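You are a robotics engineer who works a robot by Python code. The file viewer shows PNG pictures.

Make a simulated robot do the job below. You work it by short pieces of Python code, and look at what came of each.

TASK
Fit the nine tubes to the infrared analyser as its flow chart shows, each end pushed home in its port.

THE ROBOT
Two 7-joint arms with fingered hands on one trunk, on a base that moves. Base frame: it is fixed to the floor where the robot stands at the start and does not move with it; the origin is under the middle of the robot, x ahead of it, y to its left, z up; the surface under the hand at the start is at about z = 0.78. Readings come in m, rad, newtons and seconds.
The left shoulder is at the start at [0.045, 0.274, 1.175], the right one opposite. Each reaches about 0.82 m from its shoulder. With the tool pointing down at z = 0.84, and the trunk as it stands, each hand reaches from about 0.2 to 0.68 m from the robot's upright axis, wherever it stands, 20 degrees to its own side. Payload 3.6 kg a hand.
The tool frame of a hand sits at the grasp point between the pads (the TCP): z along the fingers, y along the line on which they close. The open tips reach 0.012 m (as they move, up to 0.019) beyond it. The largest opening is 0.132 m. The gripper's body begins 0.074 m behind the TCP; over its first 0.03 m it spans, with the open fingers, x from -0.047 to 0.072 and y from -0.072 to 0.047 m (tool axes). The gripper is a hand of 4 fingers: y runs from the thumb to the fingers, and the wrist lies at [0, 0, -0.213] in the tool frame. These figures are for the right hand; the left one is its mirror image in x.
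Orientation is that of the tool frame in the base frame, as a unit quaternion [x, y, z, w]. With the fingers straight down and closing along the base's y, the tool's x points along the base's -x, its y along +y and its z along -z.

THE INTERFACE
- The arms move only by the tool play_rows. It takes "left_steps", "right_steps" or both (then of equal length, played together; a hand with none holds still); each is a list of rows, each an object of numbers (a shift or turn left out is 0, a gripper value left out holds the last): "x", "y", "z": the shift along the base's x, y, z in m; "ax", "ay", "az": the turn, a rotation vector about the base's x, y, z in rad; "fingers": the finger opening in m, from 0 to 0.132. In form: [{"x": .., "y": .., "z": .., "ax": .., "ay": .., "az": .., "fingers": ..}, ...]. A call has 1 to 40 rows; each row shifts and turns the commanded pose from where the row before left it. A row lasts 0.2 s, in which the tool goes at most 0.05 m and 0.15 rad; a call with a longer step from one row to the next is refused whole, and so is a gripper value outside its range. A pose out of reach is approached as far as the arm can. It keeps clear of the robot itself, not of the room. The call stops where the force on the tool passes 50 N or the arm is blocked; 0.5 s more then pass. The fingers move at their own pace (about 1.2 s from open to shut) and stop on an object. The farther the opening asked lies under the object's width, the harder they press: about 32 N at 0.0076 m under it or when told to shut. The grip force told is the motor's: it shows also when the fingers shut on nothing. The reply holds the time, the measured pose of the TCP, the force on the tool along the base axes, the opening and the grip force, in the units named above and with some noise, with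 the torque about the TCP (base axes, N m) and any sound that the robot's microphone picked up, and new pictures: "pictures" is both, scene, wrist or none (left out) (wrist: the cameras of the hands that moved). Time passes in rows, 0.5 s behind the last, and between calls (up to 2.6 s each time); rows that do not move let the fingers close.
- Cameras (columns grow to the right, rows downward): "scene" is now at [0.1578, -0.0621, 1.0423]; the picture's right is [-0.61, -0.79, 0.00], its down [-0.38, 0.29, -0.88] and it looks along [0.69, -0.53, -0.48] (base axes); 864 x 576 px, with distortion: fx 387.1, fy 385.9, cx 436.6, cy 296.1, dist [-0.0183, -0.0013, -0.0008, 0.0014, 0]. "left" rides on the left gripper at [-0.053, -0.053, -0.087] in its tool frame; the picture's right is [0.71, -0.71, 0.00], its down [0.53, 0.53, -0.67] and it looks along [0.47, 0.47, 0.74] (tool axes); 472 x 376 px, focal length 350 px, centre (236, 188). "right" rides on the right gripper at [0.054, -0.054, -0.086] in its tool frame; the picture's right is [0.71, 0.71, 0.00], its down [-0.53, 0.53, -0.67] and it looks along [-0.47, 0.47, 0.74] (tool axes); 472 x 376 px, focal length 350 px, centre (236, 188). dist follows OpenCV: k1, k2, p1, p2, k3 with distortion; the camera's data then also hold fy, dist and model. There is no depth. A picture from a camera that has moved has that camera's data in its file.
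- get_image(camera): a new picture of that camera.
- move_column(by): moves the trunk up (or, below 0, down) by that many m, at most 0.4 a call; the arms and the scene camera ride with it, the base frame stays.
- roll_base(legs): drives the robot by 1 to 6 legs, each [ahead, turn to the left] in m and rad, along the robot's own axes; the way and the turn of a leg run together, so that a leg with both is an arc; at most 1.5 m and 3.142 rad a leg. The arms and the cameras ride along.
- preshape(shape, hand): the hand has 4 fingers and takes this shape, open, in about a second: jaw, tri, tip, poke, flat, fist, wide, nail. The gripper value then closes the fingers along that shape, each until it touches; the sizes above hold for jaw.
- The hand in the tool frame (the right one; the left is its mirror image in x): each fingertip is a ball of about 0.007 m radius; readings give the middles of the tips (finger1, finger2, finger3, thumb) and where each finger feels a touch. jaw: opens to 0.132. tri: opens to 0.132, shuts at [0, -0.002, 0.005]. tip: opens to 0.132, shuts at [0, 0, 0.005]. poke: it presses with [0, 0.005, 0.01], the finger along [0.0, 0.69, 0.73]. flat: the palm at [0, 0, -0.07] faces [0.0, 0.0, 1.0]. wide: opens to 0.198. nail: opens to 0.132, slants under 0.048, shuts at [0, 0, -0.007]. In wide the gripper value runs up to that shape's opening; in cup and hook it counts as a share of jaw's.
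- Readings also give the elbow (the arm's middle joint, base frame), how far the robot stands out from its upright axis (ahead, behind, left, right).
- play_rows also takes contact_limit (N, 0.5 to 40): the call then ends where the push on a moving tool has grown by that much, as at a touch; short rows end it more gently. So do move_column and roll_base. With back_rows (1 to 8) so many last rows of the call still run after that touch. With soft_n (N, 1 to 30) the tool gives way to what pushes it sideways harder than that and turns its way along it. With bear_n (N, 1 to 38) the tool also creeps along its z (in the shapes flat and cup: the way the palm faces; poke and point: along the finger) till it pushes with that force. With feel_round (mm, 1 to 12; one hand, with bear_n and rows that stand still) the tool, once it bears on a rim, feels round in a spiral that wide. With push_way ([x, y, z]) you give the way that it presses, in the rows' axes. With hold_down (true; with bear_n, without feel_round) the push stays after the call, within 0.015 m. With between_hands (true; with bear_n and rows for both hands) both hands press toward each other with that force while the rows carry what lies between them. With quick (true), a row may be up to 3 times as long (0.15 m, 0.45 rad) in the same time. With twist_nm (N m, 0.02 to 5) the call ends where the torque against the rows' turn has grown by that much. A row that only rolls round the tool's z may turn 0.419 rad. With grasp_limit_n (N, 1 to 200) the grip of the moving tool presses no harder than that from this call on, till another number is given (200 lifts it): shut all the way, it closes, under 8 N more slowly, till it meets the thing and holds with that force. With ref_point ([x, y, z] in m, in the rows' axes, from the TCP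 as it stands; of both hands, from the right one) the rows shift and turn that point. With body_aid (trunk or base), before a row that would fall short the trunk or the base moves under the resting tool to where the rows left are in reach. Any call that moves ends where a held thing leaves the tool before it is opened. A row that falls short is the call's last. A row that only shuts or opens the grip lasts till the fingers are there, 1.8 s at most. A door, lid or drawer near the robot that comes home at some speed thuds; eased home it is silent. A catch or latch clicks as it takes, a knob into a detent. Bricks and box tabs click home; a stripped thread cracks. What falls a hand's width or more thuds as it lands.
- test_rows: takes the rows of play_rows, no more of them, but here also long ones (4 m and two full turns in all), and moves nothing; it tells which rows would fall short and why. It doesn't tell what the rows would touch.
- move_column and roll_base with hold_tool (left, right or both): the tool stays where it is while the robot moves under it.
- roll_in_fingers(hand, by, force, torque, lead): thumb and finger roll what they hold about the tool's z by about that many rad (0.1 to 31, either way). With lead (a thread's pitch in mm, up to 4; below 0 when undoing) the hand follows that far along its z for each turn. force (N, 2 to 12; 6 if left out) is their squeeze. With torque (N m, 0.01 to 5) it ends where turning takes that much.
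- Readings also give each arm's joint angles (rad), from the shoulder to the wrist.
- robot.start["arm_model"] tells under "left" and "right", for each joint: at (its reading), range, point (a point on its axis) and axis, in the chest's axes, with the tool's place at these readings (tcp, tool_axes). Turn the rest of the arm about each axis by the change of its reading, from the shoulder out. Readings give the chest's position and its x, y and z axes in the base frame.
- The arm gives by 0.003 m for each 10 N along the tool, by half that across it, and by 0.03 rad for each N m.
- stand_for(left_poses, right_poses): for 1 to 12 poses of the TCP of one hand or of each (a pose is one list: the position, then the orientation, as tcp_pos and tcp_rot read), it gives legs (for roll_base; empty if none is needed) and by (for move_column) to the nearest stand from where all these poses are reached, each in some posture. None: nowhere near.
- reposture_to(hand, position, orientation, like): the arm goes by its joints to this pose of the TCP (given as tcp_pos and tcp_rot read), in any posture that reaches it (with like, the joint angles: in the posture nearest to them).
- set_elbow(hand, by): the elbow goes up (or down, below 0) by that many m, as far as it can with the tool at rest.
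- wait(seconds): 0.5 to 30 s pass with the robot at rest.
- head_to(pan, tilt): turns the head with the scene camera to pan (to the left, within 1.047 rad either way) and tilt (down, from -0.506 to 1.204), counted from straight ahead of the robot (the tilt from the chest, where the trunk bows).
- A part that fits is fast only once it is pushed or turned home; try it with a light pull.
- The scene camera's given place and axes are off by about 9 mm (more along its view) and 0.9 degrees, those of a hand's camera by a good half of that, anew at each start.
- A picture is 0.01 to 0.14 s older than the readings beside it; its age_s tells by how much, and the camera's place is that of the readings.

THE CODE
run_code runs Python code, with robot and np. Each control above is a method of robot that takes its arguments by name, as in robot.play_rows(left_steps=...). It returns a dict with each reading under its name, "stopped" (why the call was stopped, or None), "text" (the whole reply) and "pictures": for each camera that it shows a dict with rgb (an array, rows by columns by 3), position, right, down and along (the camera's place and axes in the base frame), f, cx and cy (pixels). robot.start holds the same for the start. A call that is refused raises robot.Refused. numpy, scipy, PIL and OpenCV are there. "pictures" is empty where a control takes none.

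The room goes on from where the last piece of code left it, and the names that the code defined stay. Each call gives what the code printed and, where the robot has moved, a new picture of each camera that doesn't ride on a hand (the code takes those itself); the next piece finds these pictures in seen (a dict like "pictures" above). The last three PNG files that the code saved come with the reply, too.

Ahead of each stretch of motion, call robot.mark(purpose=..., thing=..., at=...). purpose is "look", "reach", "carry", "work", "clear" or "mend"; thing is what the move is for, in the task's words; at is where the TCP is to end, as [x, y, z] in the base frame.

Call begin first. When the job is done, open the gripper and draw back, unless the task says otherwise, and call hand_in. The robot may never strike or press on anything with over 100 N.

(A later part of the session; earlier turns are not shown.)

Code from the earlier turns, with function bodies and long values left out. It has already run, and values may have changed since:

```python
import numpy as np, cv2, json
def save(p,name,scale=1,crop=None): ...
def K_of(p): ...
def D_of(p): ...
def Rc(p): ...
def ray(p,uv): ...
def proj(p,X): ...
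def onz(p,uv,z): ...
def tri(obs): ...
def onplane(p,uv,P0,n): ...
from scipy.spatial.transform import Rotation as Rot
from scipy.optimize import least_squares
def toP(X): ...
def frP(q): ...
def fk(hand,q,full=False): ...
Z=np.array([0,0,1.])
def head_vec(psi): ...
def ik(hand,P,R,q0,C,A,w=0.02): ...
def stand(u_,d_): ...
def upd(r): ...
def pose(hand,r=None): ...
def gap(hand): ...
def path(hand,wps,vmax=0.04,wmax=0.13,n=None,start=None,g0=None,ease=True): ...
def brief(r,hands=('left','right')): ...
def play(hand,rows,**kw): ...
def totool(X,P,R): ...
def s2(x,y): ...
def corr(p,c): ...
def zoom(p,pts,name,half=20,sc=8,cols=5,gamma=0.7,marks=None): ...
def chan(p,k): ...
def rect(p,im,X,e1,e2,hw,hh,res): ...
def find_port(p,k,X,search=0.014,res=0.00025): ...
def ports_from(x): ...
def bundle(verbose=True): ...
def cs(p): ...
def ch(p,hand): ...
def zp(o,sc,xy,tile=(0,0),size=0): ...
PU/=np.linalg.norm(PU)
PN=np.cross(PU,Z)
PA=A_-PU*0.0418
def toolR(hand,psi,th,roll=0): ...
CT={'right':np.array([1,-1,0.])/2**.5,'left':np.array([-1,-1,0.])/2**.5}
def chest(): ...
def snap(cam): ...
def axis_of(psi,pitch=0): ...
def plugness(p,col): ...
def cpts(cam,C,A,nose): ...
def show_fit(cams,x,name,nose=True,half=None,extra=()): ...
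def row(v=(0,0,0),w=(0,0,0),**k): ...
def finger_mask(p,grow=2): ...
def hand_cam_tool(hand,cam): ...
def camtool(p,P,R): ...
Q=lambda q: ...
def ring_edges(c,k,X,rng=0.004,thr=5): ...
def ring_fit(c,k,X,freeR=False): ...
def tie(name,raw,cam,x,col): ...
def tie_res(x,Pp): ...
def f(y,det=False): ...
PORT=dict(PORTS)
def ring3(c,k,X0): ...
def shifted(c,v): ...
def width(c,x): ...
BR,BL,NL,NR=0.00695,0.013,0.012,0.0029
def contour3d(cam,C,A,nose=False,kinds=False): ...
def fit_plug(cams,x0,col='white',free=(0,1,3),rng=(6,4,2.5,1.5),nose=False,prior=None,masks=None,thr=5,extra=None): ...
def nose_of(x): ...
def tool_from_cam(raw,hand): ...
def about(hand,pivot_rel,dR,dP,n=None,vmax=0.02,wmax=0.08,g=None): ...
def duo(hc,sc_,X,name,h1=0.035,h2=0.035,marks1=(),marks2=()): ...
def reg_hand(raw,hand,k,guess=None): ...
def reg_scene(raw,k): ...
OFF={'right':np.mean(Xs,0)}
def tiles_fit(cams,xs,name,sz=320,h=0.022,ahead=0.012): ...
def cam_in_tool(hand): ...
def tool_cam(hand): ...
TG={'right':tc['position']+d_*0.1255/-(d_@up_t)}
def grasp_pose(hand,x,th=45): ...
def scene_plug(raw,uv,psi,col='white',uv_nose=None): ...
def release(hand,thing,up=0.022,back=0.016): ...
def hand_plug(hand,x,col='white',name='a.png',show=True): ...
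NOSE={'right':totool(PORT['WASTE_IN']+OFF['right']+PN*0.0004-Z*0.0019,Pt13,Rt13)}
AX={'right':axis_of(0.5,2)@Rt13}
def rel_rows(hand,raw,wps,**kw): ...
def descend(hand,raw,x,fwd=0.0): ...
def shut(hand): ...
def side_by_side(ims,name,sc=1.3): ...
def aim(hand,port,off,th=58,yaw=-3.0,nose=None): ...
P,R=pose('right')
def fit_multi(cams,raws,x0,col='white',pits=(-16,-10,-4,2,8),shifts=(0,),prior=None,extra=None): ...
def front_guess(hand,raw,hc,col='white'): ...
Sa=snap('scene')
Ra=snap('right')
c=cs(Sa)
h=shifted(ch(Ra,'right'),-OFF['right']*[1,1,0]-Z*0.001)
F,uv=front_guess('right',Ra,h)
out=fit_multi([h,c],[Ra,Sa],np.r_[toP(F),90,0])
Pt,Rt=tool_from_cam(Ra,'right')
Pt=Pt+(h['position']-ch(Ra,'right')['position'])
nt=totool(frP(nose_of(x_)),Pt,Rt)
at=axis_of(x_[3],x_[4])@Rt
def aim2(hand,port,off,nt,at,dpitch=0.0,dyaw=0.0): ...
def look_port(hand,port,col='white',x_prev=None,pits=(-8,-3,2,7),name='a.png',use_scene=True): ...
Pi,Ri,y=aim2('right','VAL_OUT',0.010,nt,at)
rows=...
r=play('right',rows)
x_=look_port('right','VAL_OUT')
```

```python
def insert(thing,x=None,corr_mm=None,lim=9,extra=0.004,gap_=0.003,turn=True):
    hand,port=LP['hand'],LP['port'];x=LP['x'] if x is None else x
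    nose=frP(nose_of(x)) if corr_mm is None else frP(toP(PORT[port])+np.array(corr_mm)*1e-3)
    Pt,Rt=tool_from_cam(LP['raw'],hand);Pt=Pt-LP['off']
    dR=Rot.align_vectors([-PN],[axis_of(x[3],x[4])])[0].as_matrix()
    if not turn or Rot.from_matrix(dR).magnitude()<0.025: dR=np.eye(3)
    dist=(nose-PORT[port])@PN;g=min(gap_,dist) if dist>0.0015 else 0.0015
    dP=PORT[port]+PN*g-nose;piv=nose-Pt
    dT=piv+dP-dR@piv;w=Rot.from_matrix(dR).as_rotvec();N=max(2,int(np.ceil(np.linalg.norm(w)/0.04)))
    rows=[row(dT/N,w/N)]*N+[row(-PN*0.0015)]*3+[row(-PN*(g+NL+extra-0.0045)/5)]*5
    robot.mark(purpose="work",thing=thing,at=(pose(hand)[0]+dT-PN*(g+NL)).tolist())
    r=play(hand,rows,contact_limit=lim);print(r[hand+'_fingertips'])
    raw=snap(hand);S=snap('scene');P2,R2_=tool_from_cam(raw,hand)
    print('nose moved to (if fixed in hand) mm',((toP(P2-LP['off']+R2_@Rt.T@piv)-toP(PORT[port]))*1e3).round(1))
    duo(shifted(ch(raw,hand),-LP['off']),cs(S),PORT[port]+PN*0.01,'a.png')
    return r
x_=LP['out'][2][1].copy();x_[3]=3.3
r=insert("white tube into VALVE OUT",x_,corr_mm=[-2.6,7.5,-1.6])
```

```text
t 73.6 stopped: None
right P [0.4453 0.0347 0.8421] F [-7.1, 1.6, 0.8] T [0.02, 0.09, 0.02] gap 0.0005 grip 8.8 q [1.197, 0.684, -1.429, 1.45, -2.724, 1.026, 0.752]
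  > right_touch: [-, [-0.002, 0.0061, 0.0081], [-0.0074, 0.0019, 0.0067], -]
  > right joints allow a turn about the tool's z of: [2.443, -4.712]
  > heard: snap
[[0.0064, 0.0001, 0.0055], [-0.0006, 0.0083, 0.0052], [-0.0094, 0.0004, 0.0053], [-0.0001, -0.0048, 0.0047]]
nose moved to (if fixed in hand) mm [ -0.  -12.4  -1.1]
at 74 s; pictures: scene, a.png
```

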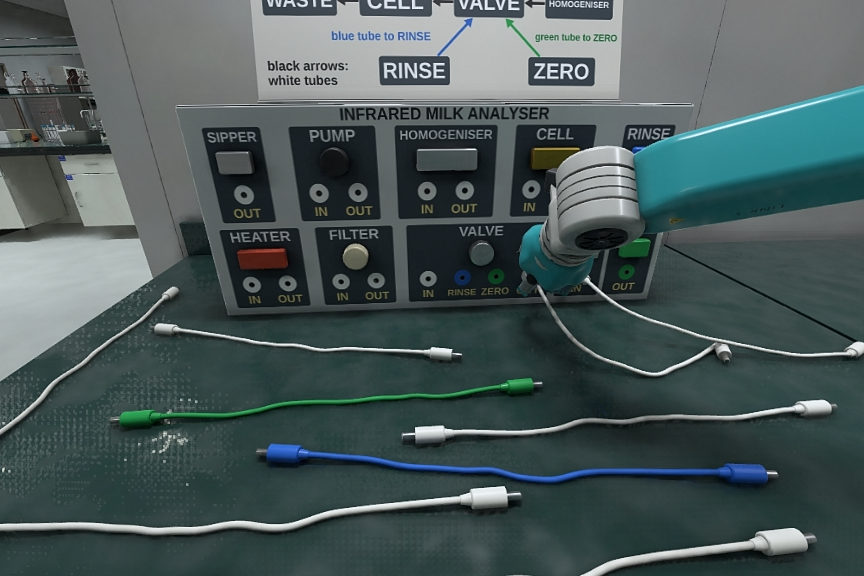

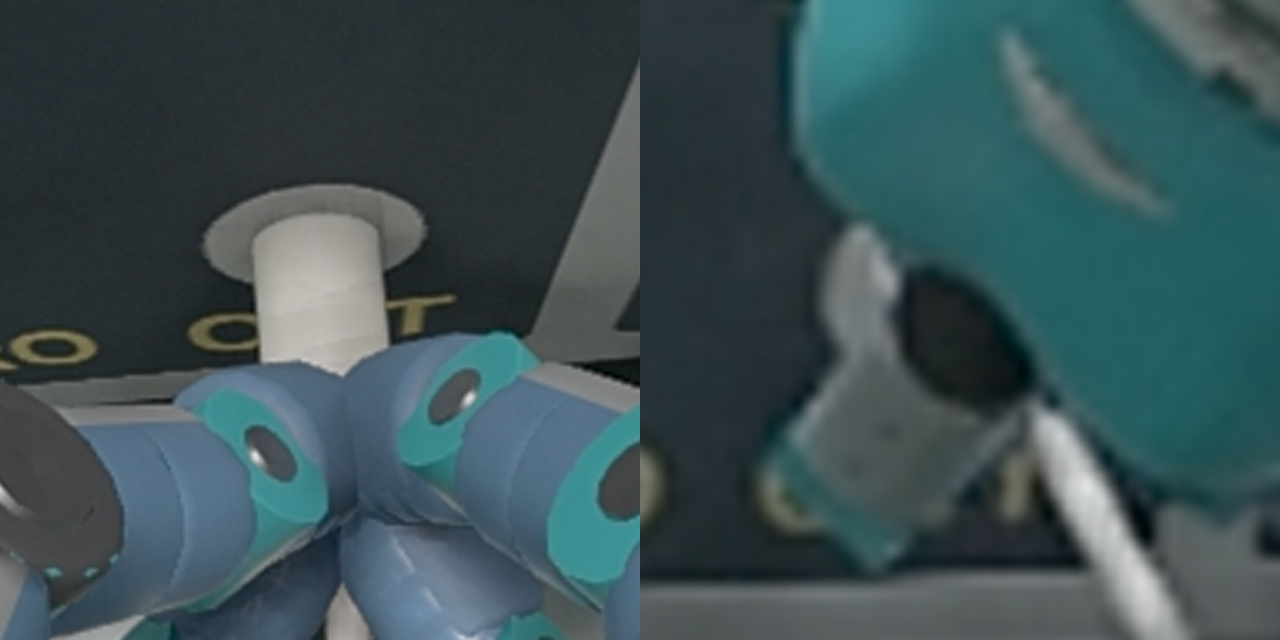

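```python
r=release('right',"white tube in VALVE OUT")
S=snap('scene');xs_=scene_plug(S,(521,386),-87,col='green',uv_nose=(543,384.5))
Pg,Rg=grasp_pose('right',xs_+[0.002,0,0,0,0])
rows=path('right',[(frP([0.41,0.11,0.885]),toolR('right',-25,48),None),(Pg+Z*0.035,Rg,None)])
t=robot.test_rows(right_steps=rows+[row(-Z*0.036)]);print(len(rows),t['text'])
zoom(S,[(760,345)],'b.png',half=100,sc=5,cols=1)
```

```text
t 76.5 stopped: None
right P [0.4468 0.0463 0.8638] F [-1.0, -0.2, -0.4] T [0.02, 0.01, 0.0] gap 0.0219 grip 0.1 q [1.213, 0.733, -1.412, 1.562, -2.716, 1.101, 0.766]
  > right joints allow a turn about the tool's z of: [2.443, -4.712]
scene plug [  0.3785   0.1961   0.7865 -87.3102   0.    ] {'n': [51], 'med': 0.32, 'score': 896}
13 every row is in reach
right fingertips at the last pose, as now bent (base frame): [[0.437, -0.484, 0.802], [0.443, -0.467, 0.784], [0.467, -0.475, 0.784], [0.461, -0.492, 0.802]]
at 76 s; pictures: scene, b.png
```

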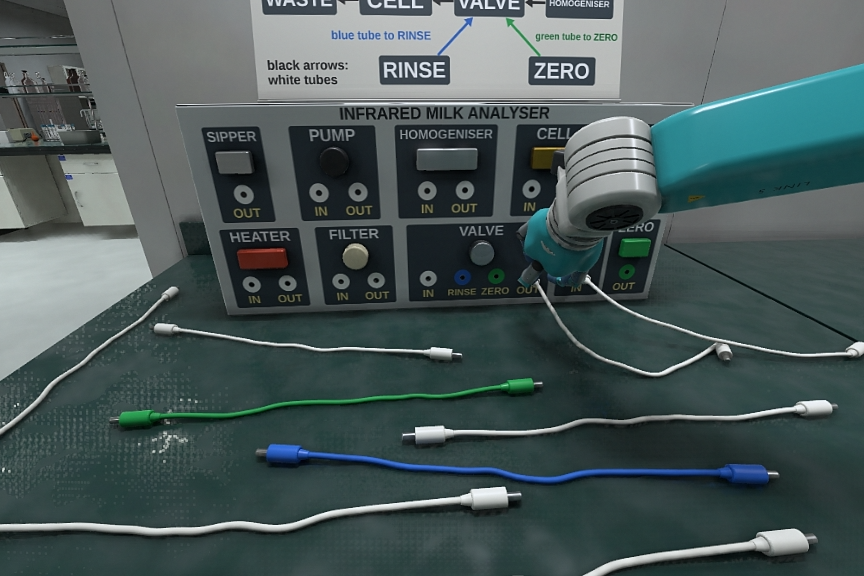

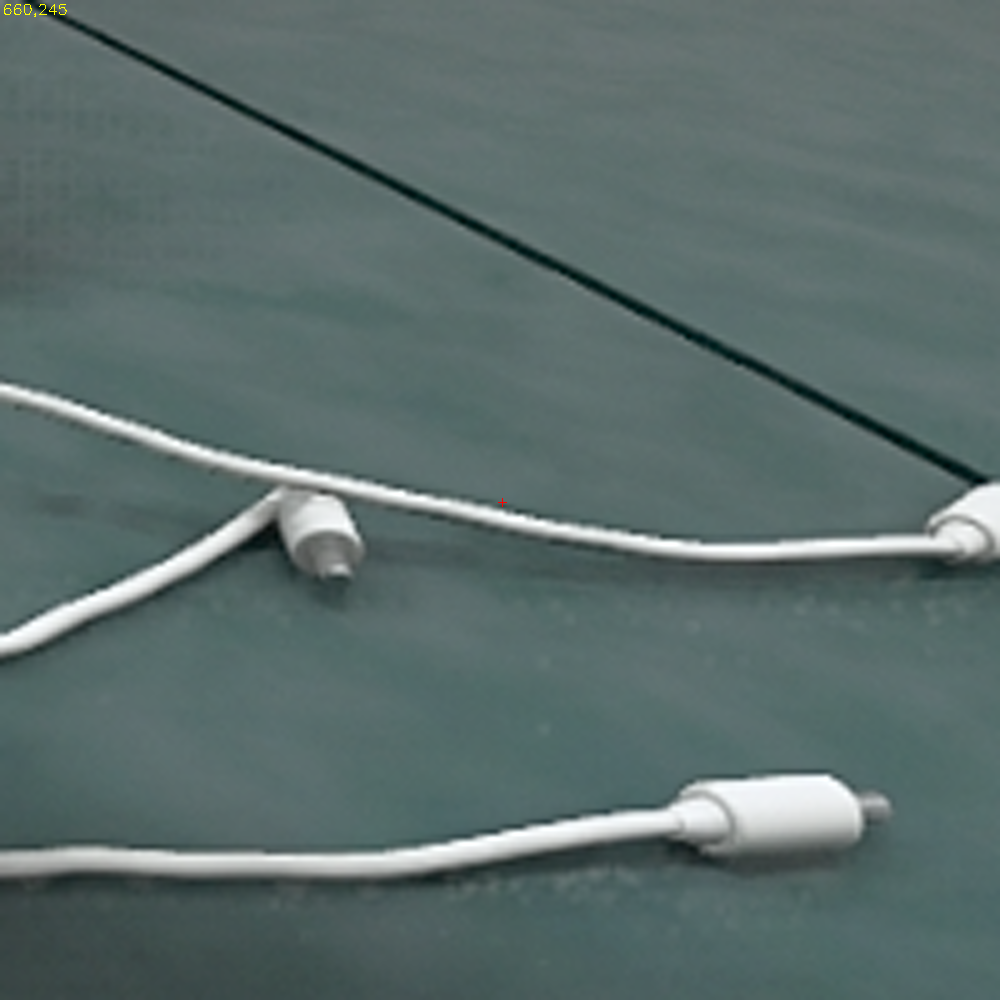

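```python
robot.mark(purpose="reach",thing="green tube",at=Pg.tolist())
r=play('right',rows)
xh,RH=hand_plug('right',xs_+[0.002,0,0,0,0],col='green')
```

```text
t 79.6 stopped: None
right P [0.3631 0.1968 0.8334] F [-0.7, 0.0, 0.0] T [0.01, 0.0, 0.0] gap 0.0219 grip 0.1 q [1.487, 0.065, -1.684, 0.92, -1.838, 1.869, 1.883]
  > right joints allow a turn about the tool's z of: [1.047, -4.887]
hand plug [  0.3783   0.1992   0.788  -87.1128   0.    ] {'n': [45], 'med': 0.22, 'score': 841}
at 80 s; pictures: scene, a.png
```

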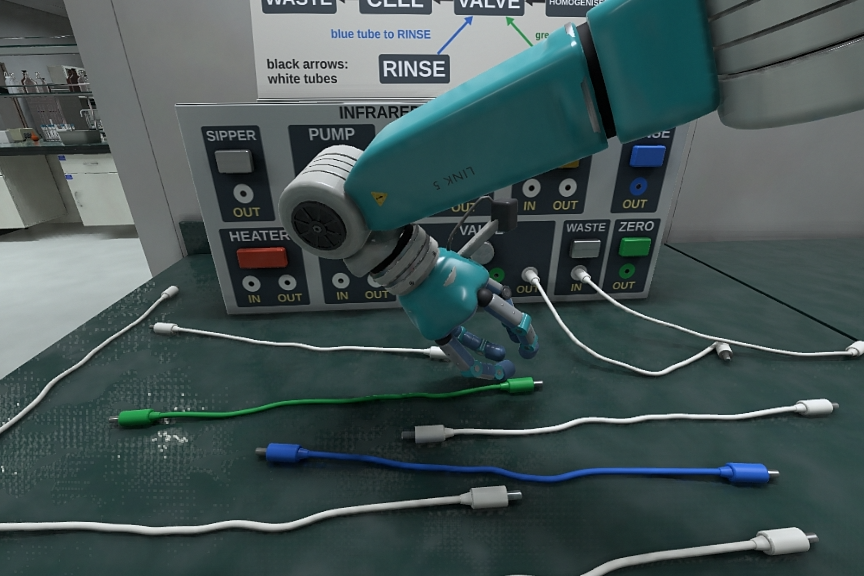

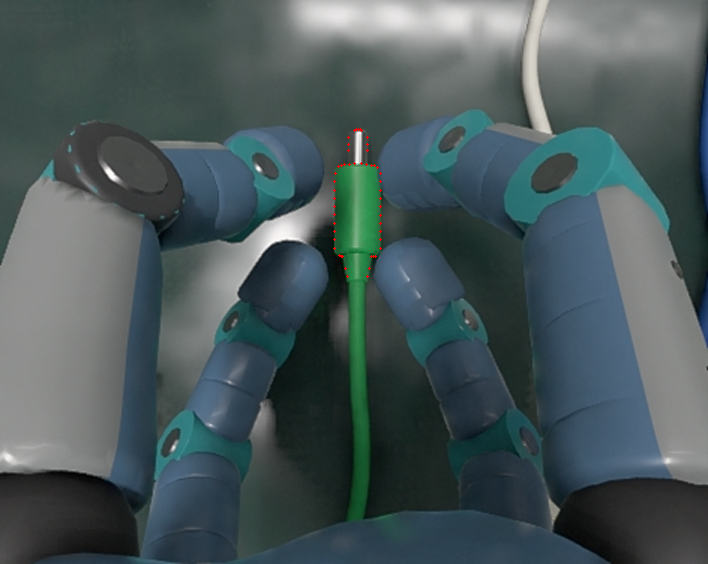

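```python
def grab(hand,raw,x,col='white',fwd=0.001):
    r=descend(hand,raw,x,fwd);Ra=r['pictures'][hand];ca=ch(Ra,hand)
    xx,i=fit_plug([ca],x,col=col,nose=True,masks=[finger_mask(Ra,2)] if col!='blue' else None);uv=proj(ca,frP(xx[:3]));print('at touch',uv.round(1),xx[3].round(1),i,round(ca['position'][2],4))
    want=proj(tool_cam(hand),TG[hand]);e=(uv-want)*0.1255/350;A=head_vec(x[3]);l=np.cross(Z,A)
    if abs(e[0])>0.0016 or abs(e[1]-fwd)>0.0022 or i['score']<400 or not r['stopped']:
        print('OFF TARGET',e);side_by_side([Ra],'b.png',1.6);return None
    r=shut(hand);side_by_side([Ra,r['pictures'][hand]],'b.png',1.0);return r
def inhand(hand,psi,col='white',name='a.png',pits=(-16,-10,-4,2)):
    Sa=snap('scene');Ra=snap(hand);c=cs(Sa);hc=ch(Ra,hand);h=shifted(hc,-OFS[hand])
    F,uv=front_guess(hand,Ra,h,col)
    # first the hand picture alone, then bring the scene view into line with it along the plug
    out=fit_multi([h],[Ra],np.r_[toP(F),psi,0],col=col,pits=pits,prior=np.array([.02,.02,.001,30,30]));x1=out[0][1]
    F=frP(x1[:3])+axis_of(x1[3],x1[4])*BL;A=head_vec(x1[3]);best=None
    for sh in(-0.003,0,0.003):
        h2=shifted(h,A*sh);o=fit_multi([h2,c],[Ra,Sa],np.r_[toP(F+A*sh),x1[3],0],col=col,pits=pits)
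        if best is None or o[0][0]>best[0][0][0]: best=(o,h2,sh)
    out,h,sh=best
    for o in out[:3]: print(o[0],o[1],o[2]['n'],o[2]['med'],sh)
    x_=out[0][1];show_fit([h,c],x_,name)
    Pt,Rt=tool_from_cam(Ra,hand);Pt=Pt+(h['position']-hc['position'])
    nt=totool(frP(nose_of(x_)),Pt,Rt);at=axis_of(x_[3],x_[4])@Rt
    up=(CT[hand]-np.array([0,0,1.]))/2**.5;print('nose',nt,'axis',at,'pinch height',round(float((nt-at*0.045)@up),4),'rel pitch',round(float(np.degrees(np.arcsin(at@up))),1))
    return Ra,nt,at
OFS={'right':PU*0.001+Z*0.001,'left':np.zeros(3)}
up=(CT['right']-np.array([0,0,1.]))/2**.5
print('earlier pinch heights',(NOSE['right']-AX['right']*0.045)@up,(nt-at*0.045)@up)
r=grab('right',RH,xh,'green')
if r:
    robot.mark(purpose="carry",thing="green tube to VALVE ZERO",at=(PORT['VAL_ZERO']+PN*0.035+Z*0.01).tolist())
    P,R=pose('right')
    r=play('right',path('right',[(P+Z*0.02,R,None),(frP([0.368,0.175,0.855]),toolR('right',-78,47),None)],vmax=0.025));print(r['right_fingertips'])
    Ra,nt,at=inhand('right',-78,'green')
```

```text
earlier pinch heights -0.010120557438734202 -0.008400673413697072
t 81.9 stopped: stopped in row 9 (right hand): the force on the tool changed by as much as was asked; the commanded pose now lies on the row's line, as far along as the tool got
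right P [0.3611 0.1987 0.7998] F [-0.1, -0.5, 2.3] T [0.05, 0.0, -0.02] gap 0.0215 grip 0.1 q [1.431, 0.003, -1.714, 0.813, -1.868, 1.81, 1.868]
  > right_touch: [-, [-0.0037, 0.0217, 0.0084], [-0.0218, 0.0046, 0.0087], -]
  > right joints allow a turn about the tool's z of: [1.222, -4.887]
  > stopped in row 9 (right hand): the force on the tool changed by as much as was asked; the commanded pose now lies on the row's line, as far along as the tool got
at touch [235.9 116.5] -87.2 {'n': [41], 'med': 0.2, 'score': 685} 0.9136
t 84.2 stopped: None
right P [0.3599 0.1977 0.799 ] F [0.5, 0.8, 4.6] T [-0.02, 0.02, 0.01] gap 0.001 grip 12.8 q [1.429, -0.003, -1.716, 0.803, -1.869, 1.808, 1.864]
  > right_touch: [-, [-0.002, 0.0077, 0.0097], [-0.0077, 0.0032, 0.0094], -]
  > right joints allow a turn about the tool's z of: [1.222, -4.887]
[[0.0068, -0.0003, 0.0058], [0.0002, 0.009, 0.0054], [-0.009, 0.0002, 0.0042], [-0.0003, -0.0037, 0.0049]]
t 85.7 stopped: None
right P [0.3671 0.1749 0.8535] F [0.2, -0.5, 0.5] T [-0.01, -0.02, 0.0] gap 0.0006 grip 21.0 q [1.56, 0.103, -1.754, 0.995, -1.838, 1.817, 1.784]
  > right_touch: [-, [-0.0029, 0.0065, 0.0102], [-0.0068, 0.003, 0.0092], -]
  > right joints allow a turn about the tool's z of: [1.222, -4.712]
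[[0.0068, -0.0003, 0.0058], [0.0002, 0.009, 0.0054], [-0.0084, -0.0007, 0.0048], [0.0001, -0.0012, 0.0028]]
1065 [  0.3875   0.1722   0.8426 -77.6183  -4.9662] [33, 31] 0.3 0
1047 [  0.3875   0.1722   0.8426 -77.6692  -4.9669] [33, 31] 0.29 0
872 [  0.389    0.1716   0.839  -78.2773  -3.7227] [34, 14] 0.19 0
nose [ 0.0165 -0.0157  0.0385] axis [ 0.4285 -0.4436  0.7872] pinch height -0.0057 rel pitch -6.9
at 86 s; pictures: scene, b.png, a.png
```

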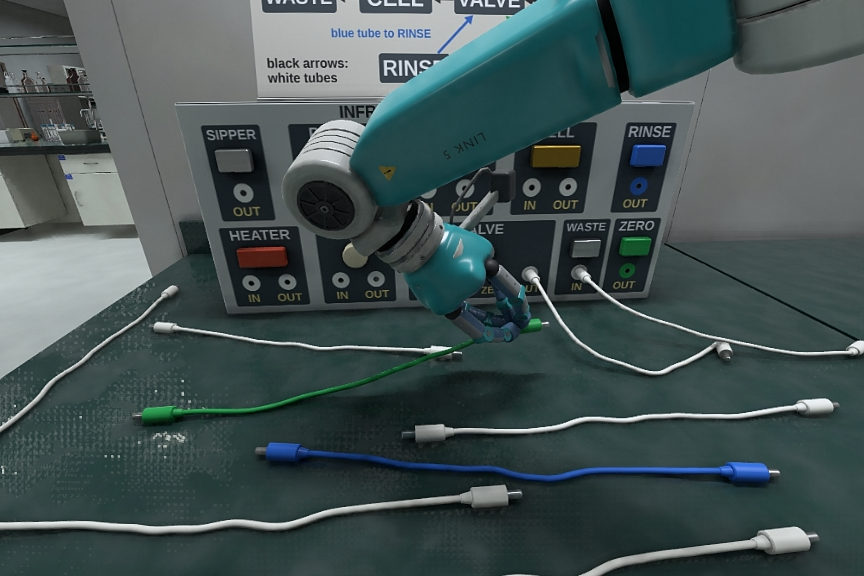

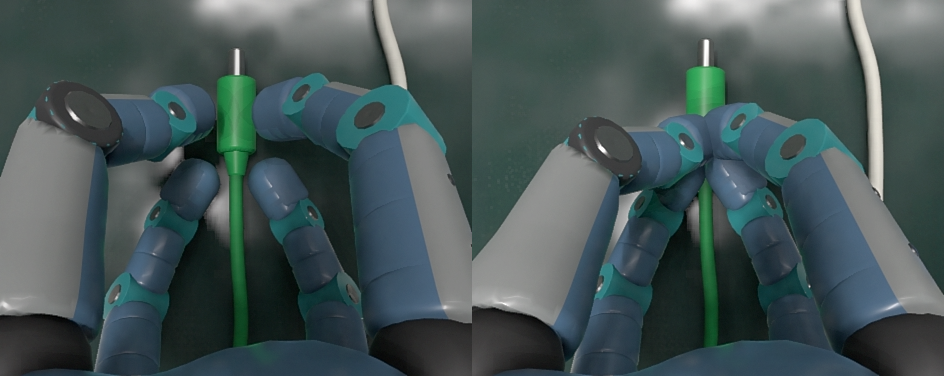

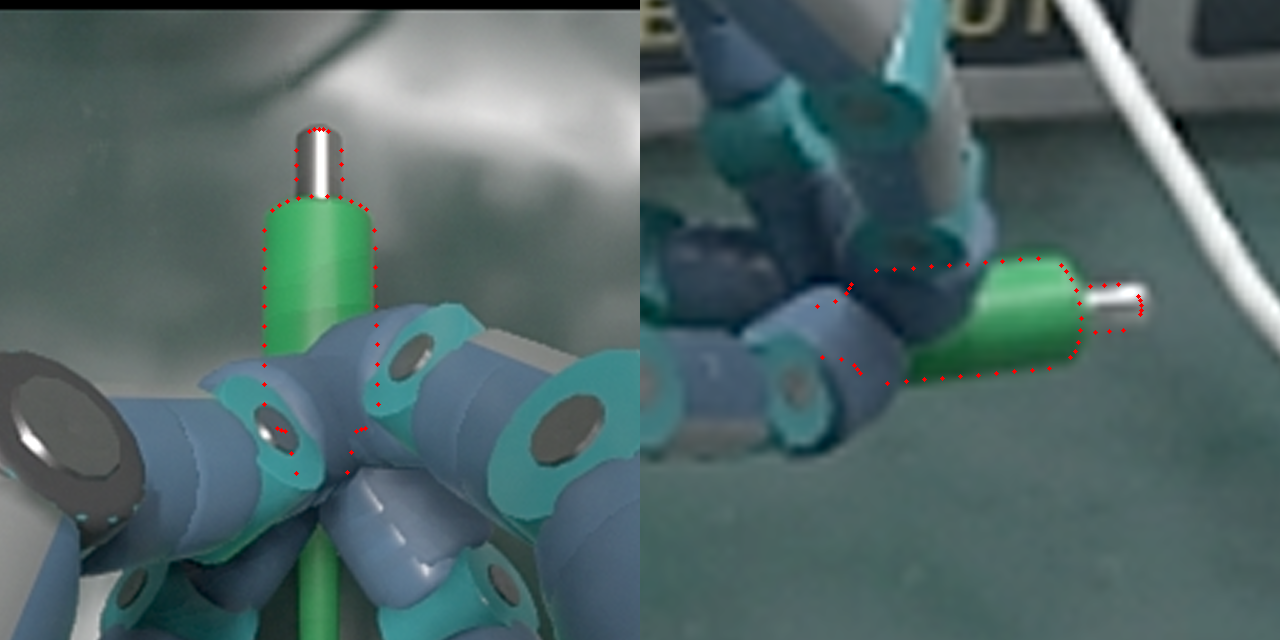

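```python
OFS['right']=frP(xh[:3])-frP(xs_[:3]);print(toP(PA+OFS['right']))
Ra,nt,at=inhand('right',-78,'green',name='b.png',pits=(-8,-3))
Pi,Ri,y=aim2('right','VAL_ZERO',0.010,nt,at);print(y,toP(Pi))
rows=rel_rows('right',Ra,[(frP([0.38,0.11,0.865]),toolR('right',-25,50),None),(Pi+PN*0.018+Z*0.004,toolR('right',y[0]-3,y[1]),None),(Pi,Ri,None)],vmax=0.03)
print(robot.test_rows(right_steps=rows)['text'].split('\n')[0])
r=play('right',rows);print(r['right_fingertips'])
x_=look_port('right','VAL_ZERO','green')
```

```text
[-0.0002  0.0031  0.0015]
1157 [  0.3893   0.1689   0.8407 -77.8506  -4.2135] [33, 32] 0.18 0
1148 [  0.3892   0.1689   0.8408 -77.8672  -4.4586] [33, 31] 0.19 0
nose [ 0.0162 -0.0154  0.0397] axis [ 0.4386 -0.448   0.7791] pinch height -0.0074 rel pitch -6.2
[-0.3772 51.1759] [0.3955 0.0558 0.8374]
every row is in reach
t 88.7 stopped: None
right P [0.3946 0.0546 0.84  ] F [0.1, 0.6, 0.5] T [0.0, 0.0, -0.02] gap 0.0007 grip 21.4 q [1.634, 0.543, -2.093, 1.517, -2.641, 0.846, 1.325]
  > right_touch: [-, [-0.0025, 0.0054, 0.0091], [-0.0058, 0.0022, 0.0087], -]
  > right joints allow a turn about the tool's z of: [2.443, -4.712]
[[0.0068, -0.0003, 0.0058], [0.0, 0.0078, 0.004], [-0.0084, -0.0007, 0.0048], [0.0001, -0.0012, 0.0028]]
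ring [ 2.4811 -0.8926 -1.2778] (44, 0.05) scene [-0.0255  0.      0.0581]
648 [4.3 3.9] [37, 4] 0.16 nose-port mm [-4.5  8.2  0.7]
628 [4.3 3.8] [36, 4] 0.17 nose-port mm [-4.5  8.2  0.7]
625 [ 4.4 -0.5] [36, 4] 0.16 nose-port mm [-4.5  8.4 -0.6]
560 [ 5.2 -1.2] [30, 14] 0.15 nose-port mm [-3.9 14.6  9.9]
at 89 s; pictures: scene, b.png, a.png
```

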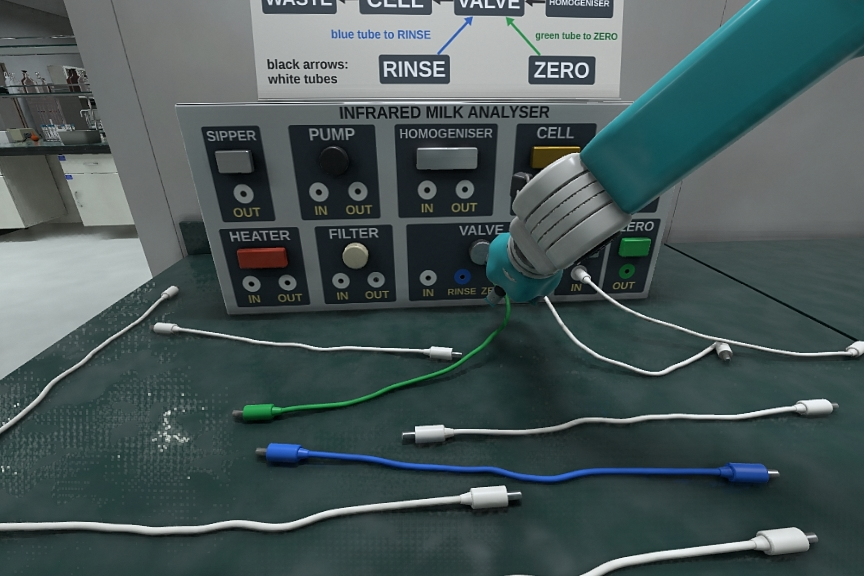

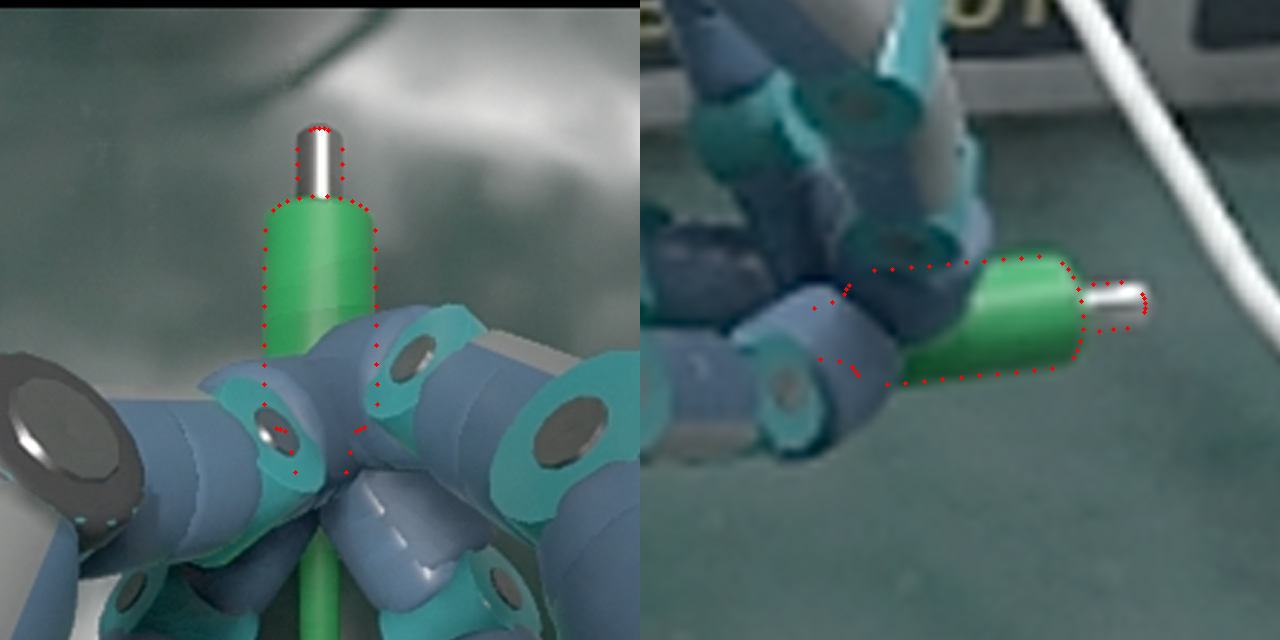

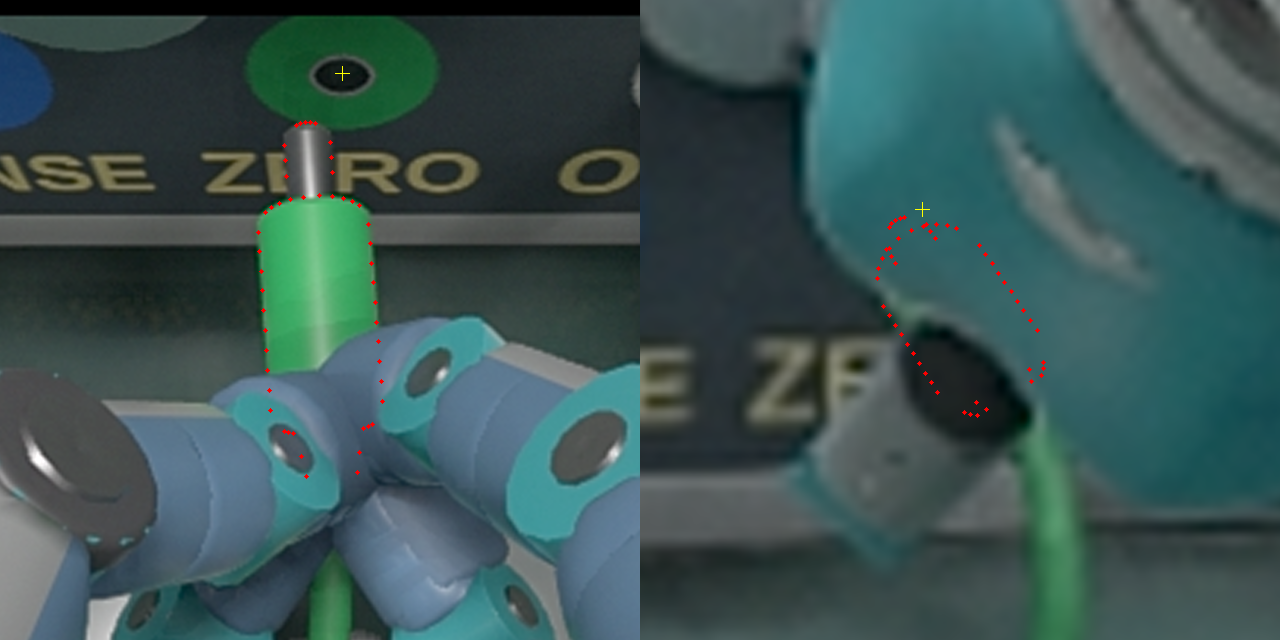

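```python
def pred_nose(nt):
    Pt,Rt=tool_from_cam(LP['raw'],LP['hand']);return ((toP(Pt-LP['off']+Rt@nt)-toP(PORT[LP['port']]))*1e3).round(1)
print('predicted',pred_nose(nt))
pz=pred_nose(nt)[2];z_=(pz+0.7)/2
r=insert("green tube into VALVE ZERO",np.r_[LP['x'][:4],2.0],corr_mm=[-4.5,8.2,z_])
```

```text
predicted [-1.1 10.7  1. ]
t 91.9 stopped: stopped in row 11 (right hand): the force on the tool changed by as much as was asked; the commanded pose now lies on the row's line, as far along as the tool got
right P [0.3944 0.0348 0.8413] F [-2.5, -1.0, 3.0] T [0.02, -0.01, -0.06] gap 0.0008 grip 30.0 q [1.635, 0.49, -2.077, 1.379, -2.468, 0.819, 1.22]
  > right_touch: [-, [-0.0018, 0.0066, 0.0081], [-0.006, 0.0033, 0.0092], -]
  > right joints allow a turn about the tool's z of: [2.443, -4.712]
  > heard: snap
  > stopped in row 11 (right hand): the force on the tool changed by as much as was asked; the commanded pose now lies on the row's line, as far along as the tool got
[[0.0068, -0.0003, 0.0058], [0.0, 0.0078, 0.004], [-0.0084, -0.0007, 0.0048], [-0.0001, -0.0012, 0.0034]]
nose moved to (if fixed in hand) mm [ -0.8 -12.7   0.3]
at 92 s; pictures: scene, a.png
```

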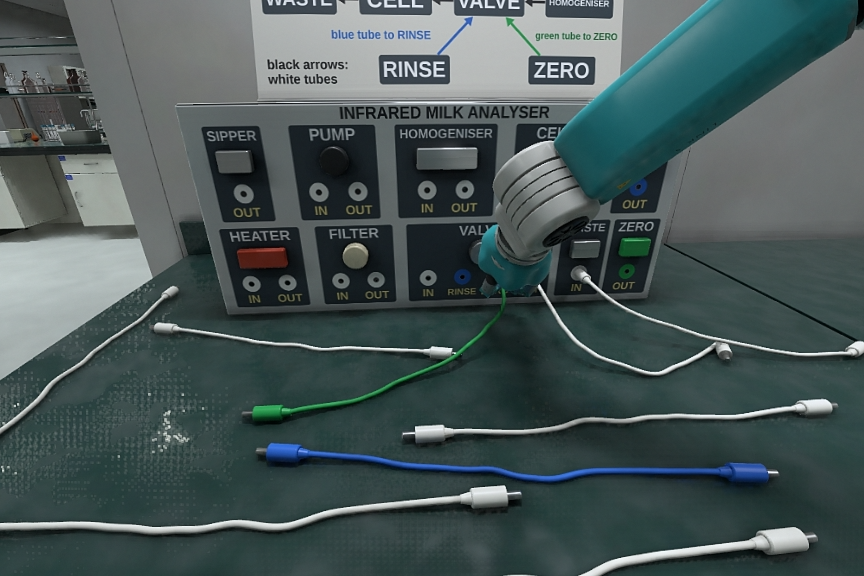

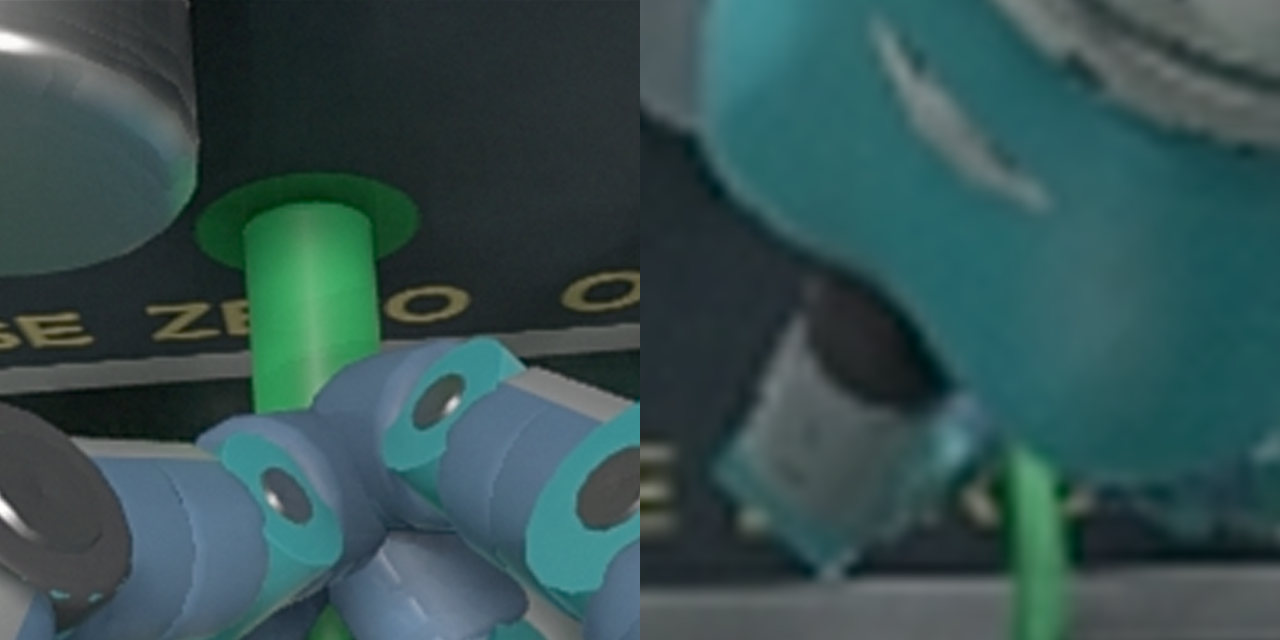

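```python
r=release('right',"green tube in VALVE ZERO")
S=snap('scene');xs_=scene_plug(S,(267,413),97,col='green',uv_nose=(242,416))
Pg,Rg=grasp_pose('right',xs_+[0.002,0.001,0,0,0])
rows=path('right',[(frP([0.34,0.11,0.89]),toolR('right',25,48),None),(frP([0.19,0.2,0.86]),toolR('right',85,45),None),(Pg+Z*0.035,Rg,None)])
t=robot.test_rows(right_steps=rows+[row(-Z*0.036)]);print(len(rows),t['text'].split('\n')[0])
if t['text'].startswith('every'):
    robot.mark(purpose="reach",thing="green tube",at=Pg.tolist())
    r=play('right',rows)
    xh,RH=hand_plug('right',xs_+[0.002,0.001,0,0,0],col='green')
```

```text
t 94.1 stopped: None
right P [0.395  0.0494 0.8601] F [0.1, 0.0, -0.7] T [0.0, 0.01, 0.0] gap 0.0216 grip 0.1 q [1.682, 0.541, -2.063, 1.497, -2.468, 0.871, 1.236]
  > right joints allow a turn about the tool's z of: [2.443, -4.712]
scene plug [ 0.1265  0.2188  0.7865 89.3164  0.    ] {'n': [49], 'med': 0.38, 'score': 837}
16 every row is in reach
t 97.7 stopped: None
right P [0.1455 0.2205 0.8347] F [-0.4, -0.7, 1.9] T [0.01, -0.01, -0.03] gap 0.0216 grip 0.0 q [1.799, 0.225, -2.224, 1.34, -2.498, -0.3, 0.38]
  > right joints allow a turn about the tool's z of: [1.571, -3.665]
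hand plug [ 0.1284  0.2198  0.788  89.7492  0.    ] {'n': [50], 'med': 0.13, 'score': 945}
at 98 s; pictures: scene, a.png
```

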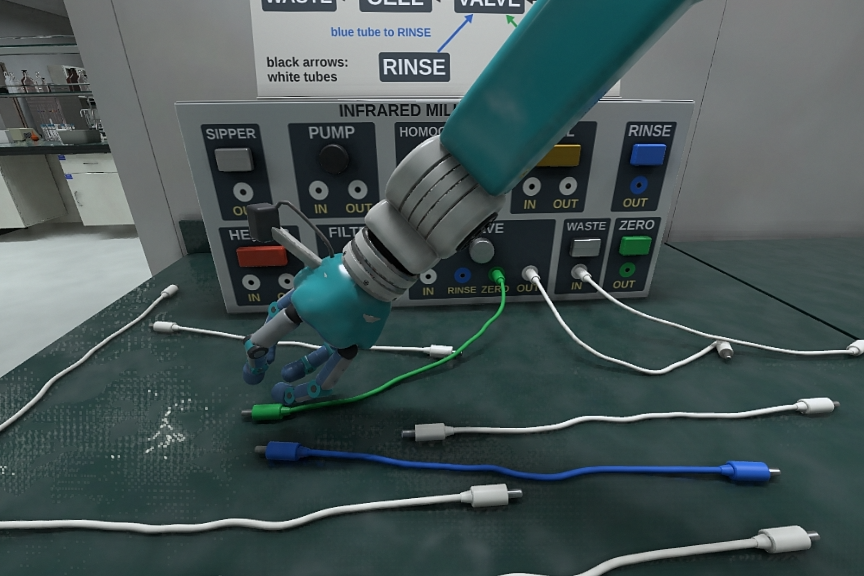

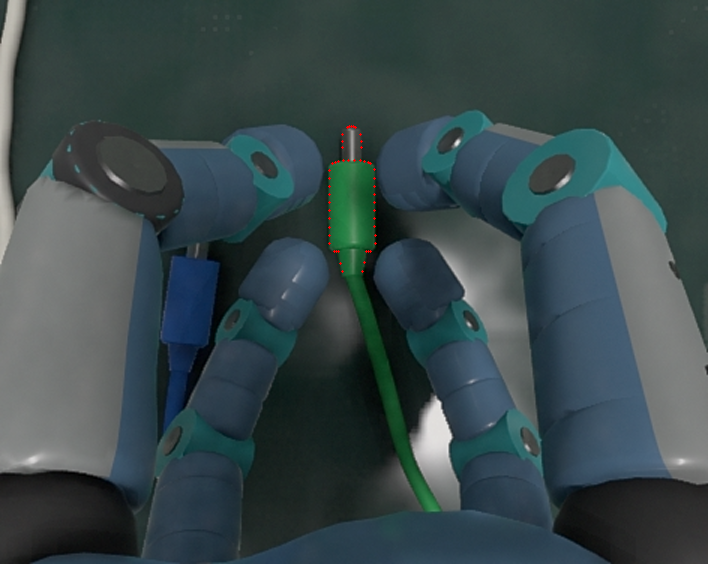

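```python
OFS['right']=frP(xh[:3])-frP(xs_[:3])
r=grab('right',RH,xh,'green',fwd=0.002)
if r:
    robot.mark(purpose="carry",thing="green tube to ZERO OUT",at=(PORT['ZERO_OUT']+PN*0.035+Z*0.01).tolist())
    P,R=pose('right')
    r=play('right',path('right',[(P+Z*0.02+PU*0.004,R,None),(frP([0.185,0.205,0.865]),toolR('right',85,47),None)],vmax=0.025));print(r['right_fingertips'])
    Ra,nt,at=inhand('right',85,'green',pits=(-14,-8,-2))
```

```text
t 100.2 stopped: stopped in row 9 (right hand): the force on the tool changed by as much as was asked; the commanded pose now lies on the row's line, as far along as the tool got
right P [0.1425 0.2222 0.7995] F [0.0, 0.8, 1.3] T [0.0, 0.05, -0.02] gap 0.0217 grip 0.1 q [1.714, 0.176, -2.238, 1.251, -2.501, -0.316, 0.346]
  > right_touch: [-, [-0.004, 0.0222, 0.0096], [-0.0215, 0.004, 0.009], -]
  > right joints allow a turn about the tool's z of: [1.571, -3.491]
  > stopped in row 9 (right hand): the force on the tool changed by as much as was asked; the commanded pose now lies on the row's line, as far along as the tool got
at touch [236.4 123.4] 89.7 {'n': [46], 'med': 0.26, 'score': 815} 0.912
t 102.5 stopped: None
right P [0.1449 0.2203 0.7987] F [-1.1, -0.8, 4.3] T [0.02, 0.03, -0.04] gap 0.0 grip 5.1 q [1.71, 0.178, -2.238, 1.248, -2.501, -0.316, 0.34]
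  > right_touch: [-, [-0.0029, 0.0082, 0.0074], [-0.0076, 0.0037, 0.0073], -]
  > right joints allow a turn about the tool's z of: [1.571, -3.491]
[[0.0074, -0.0002, 0.007], [-0.0004, 0.0101, 0.0048], [-0.0104, 0.0005, 0.0059], [-0.0001, -0.0054, 0.0055]]
t 104.2 stopped: None
right P [0.1841 0.206  0.8623] F [-0.7, -0.2, 0.9] T [0.0, -0.01, 0.0] gap 0.0 grip 16.1 q [1.822, 0.379, -2.201, 1.47, -2.452, -0.267, 0.318]
  > right_touch: [-, [-0.0028, 0.0078, 0.01], [-0.0085, 0.0033, 0.0084], -]
  > right joints allow a turn about the tool's z of: [2.967, -3.665]
[[0.0055, 0.0003, 0.0063], [-0.0001, 0.0086, 0.005], [-0.0089, 0.0003, 0.0049], [0.0001, -0.0037, 0.0053]]
1170 [ 0.1639  0.2031  0.8483 86.2418 -2.493 ] [31, 34] 0.17 0
1116 [ 0.1638  0.2031  0.8483 86.2762 -2.6766] [31, 33] 0.2 0
866 [ 0.1638  0.203   0.8485 86.3987 -6.7158] [29, 32] 0.25 0
nose [ 0.0142 -0.014   0.04  ] axis [ 0.4486 -0.4736  0.7579] pinch height -0.0108 rel pitch -4.3
at 104 s; pictures: scene, b.png, a.png
```

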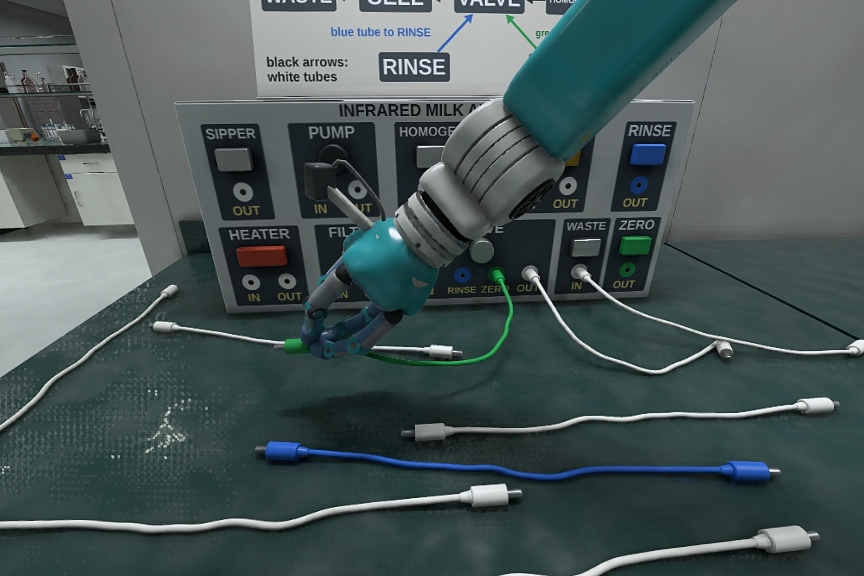

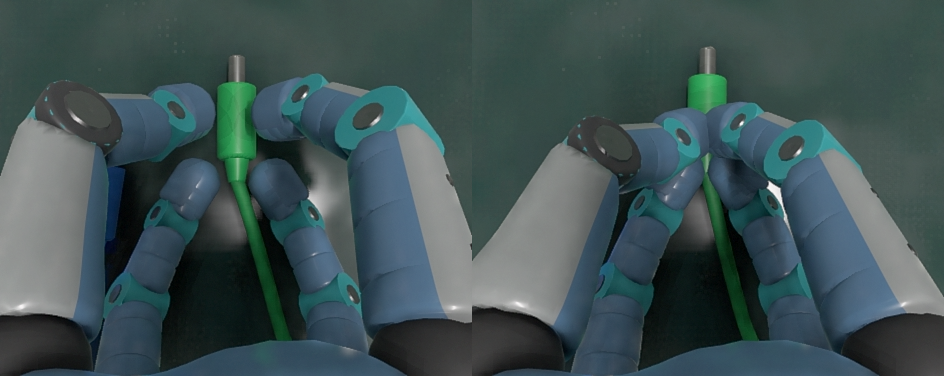

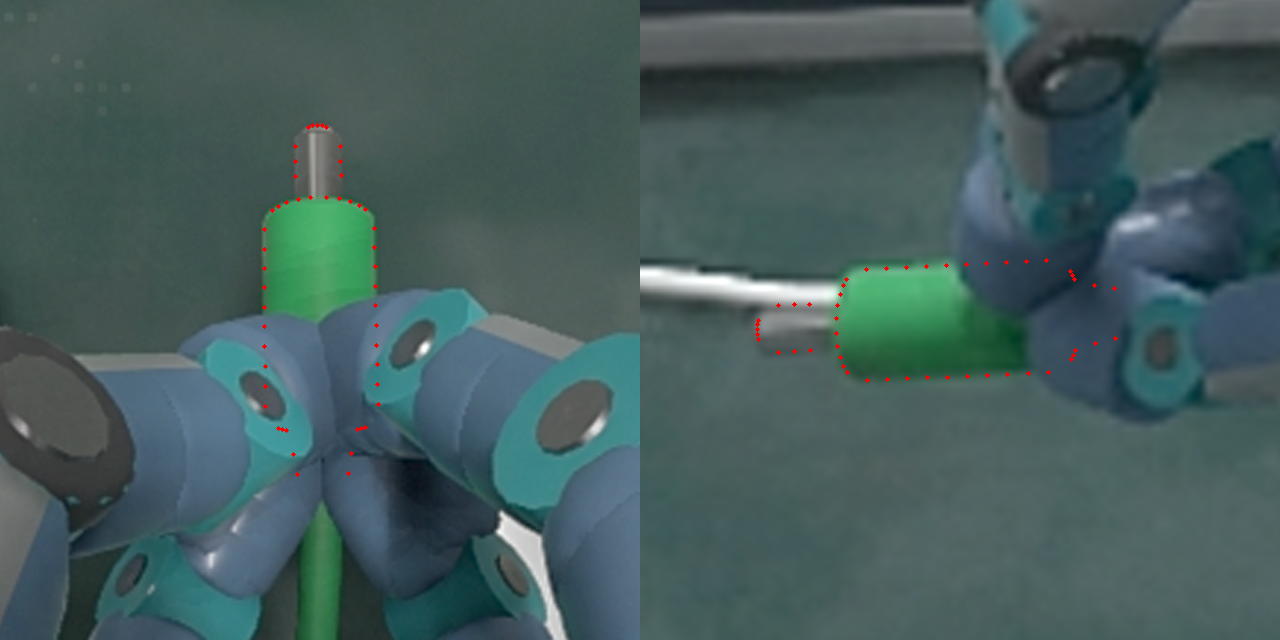

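```python
OFF['right']=PU*0.002-PN*0.001-Z*0.0008
Pi,Ri,y=aim2('right','ZERO_OUT',0.010,nt,at);print(y,toP(Pi))
rows=rel_rows('right',Ra,[(frP([0.30,0.18,0.94]),toolR('right',55,48),None),(frP([0.46,0.15,0.94]),toolR('right',15,49),None),(Pi+PN*0.03+Z*0.02-PU*0.01,toolR('right',y[0],y[1]),None),(Pi,Ri,None)],vmax=0.03)
t=robot.test_rows(right_steps=rows)['text'];print(len(rows),t.split('\n')[0])
if t.startswith('every'):
    r=play('right',rows);print(r['right_fingertips'])
    x_=look_port('right','ZERO_OUT','green');print('predicted',pred_nose(nt))
```

```text
[-1.0113 49.2896] [0.5945 0.0533 0.8411]
19 every row is in reach
t 108.4 stopped: None
right P [0.5956 0.0522 0.8425] F [0.3, 0.0, -0.5] T [0.03, 0.02, -0.01] gap 0.0 grip 21.2 q [1.342, 1.068, -1.798, 1.581, -2.717, 0.616, 0.89]
  > right_touch: [-, [-0.0034, 0.0065, 0.0086], [-0.0071, 0.0033, 0.0091], -]
  > right joints allow a turn about the tool's z of: [3.491, -4.363]
[[0.0055, 0.0003, 0.0063], [-0.0001, 0.0086, 0.005], [-0.0089, 0.0003, 0.0049], [0.0002, -0.0029, 0.0038]]
ring [ 1.7348 -1.7971 -1.1364] (51, 0.06) scene [-0.0079  0.     -0.1111]
967 [-1.9 -2.3] [31, 29] 0.18 nose-port mm [2.2 9.8 0.6]
926 [-2.5 -2.6] [30, 25] 0.13 nose-port mm [ 2.4 10.1  1. ]
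906 [-2.2 -2.7] [30, 26] 0.17 nose-port mm [ 2.3 10.2  1.2]
898 [-2.7  7.6] [31, 22] 0.2 nose-port mm [2.5 9.2 3.1]
predicted [ 0.9 10.1  0.4]
at 108 s; pictures: scene, a.png
```

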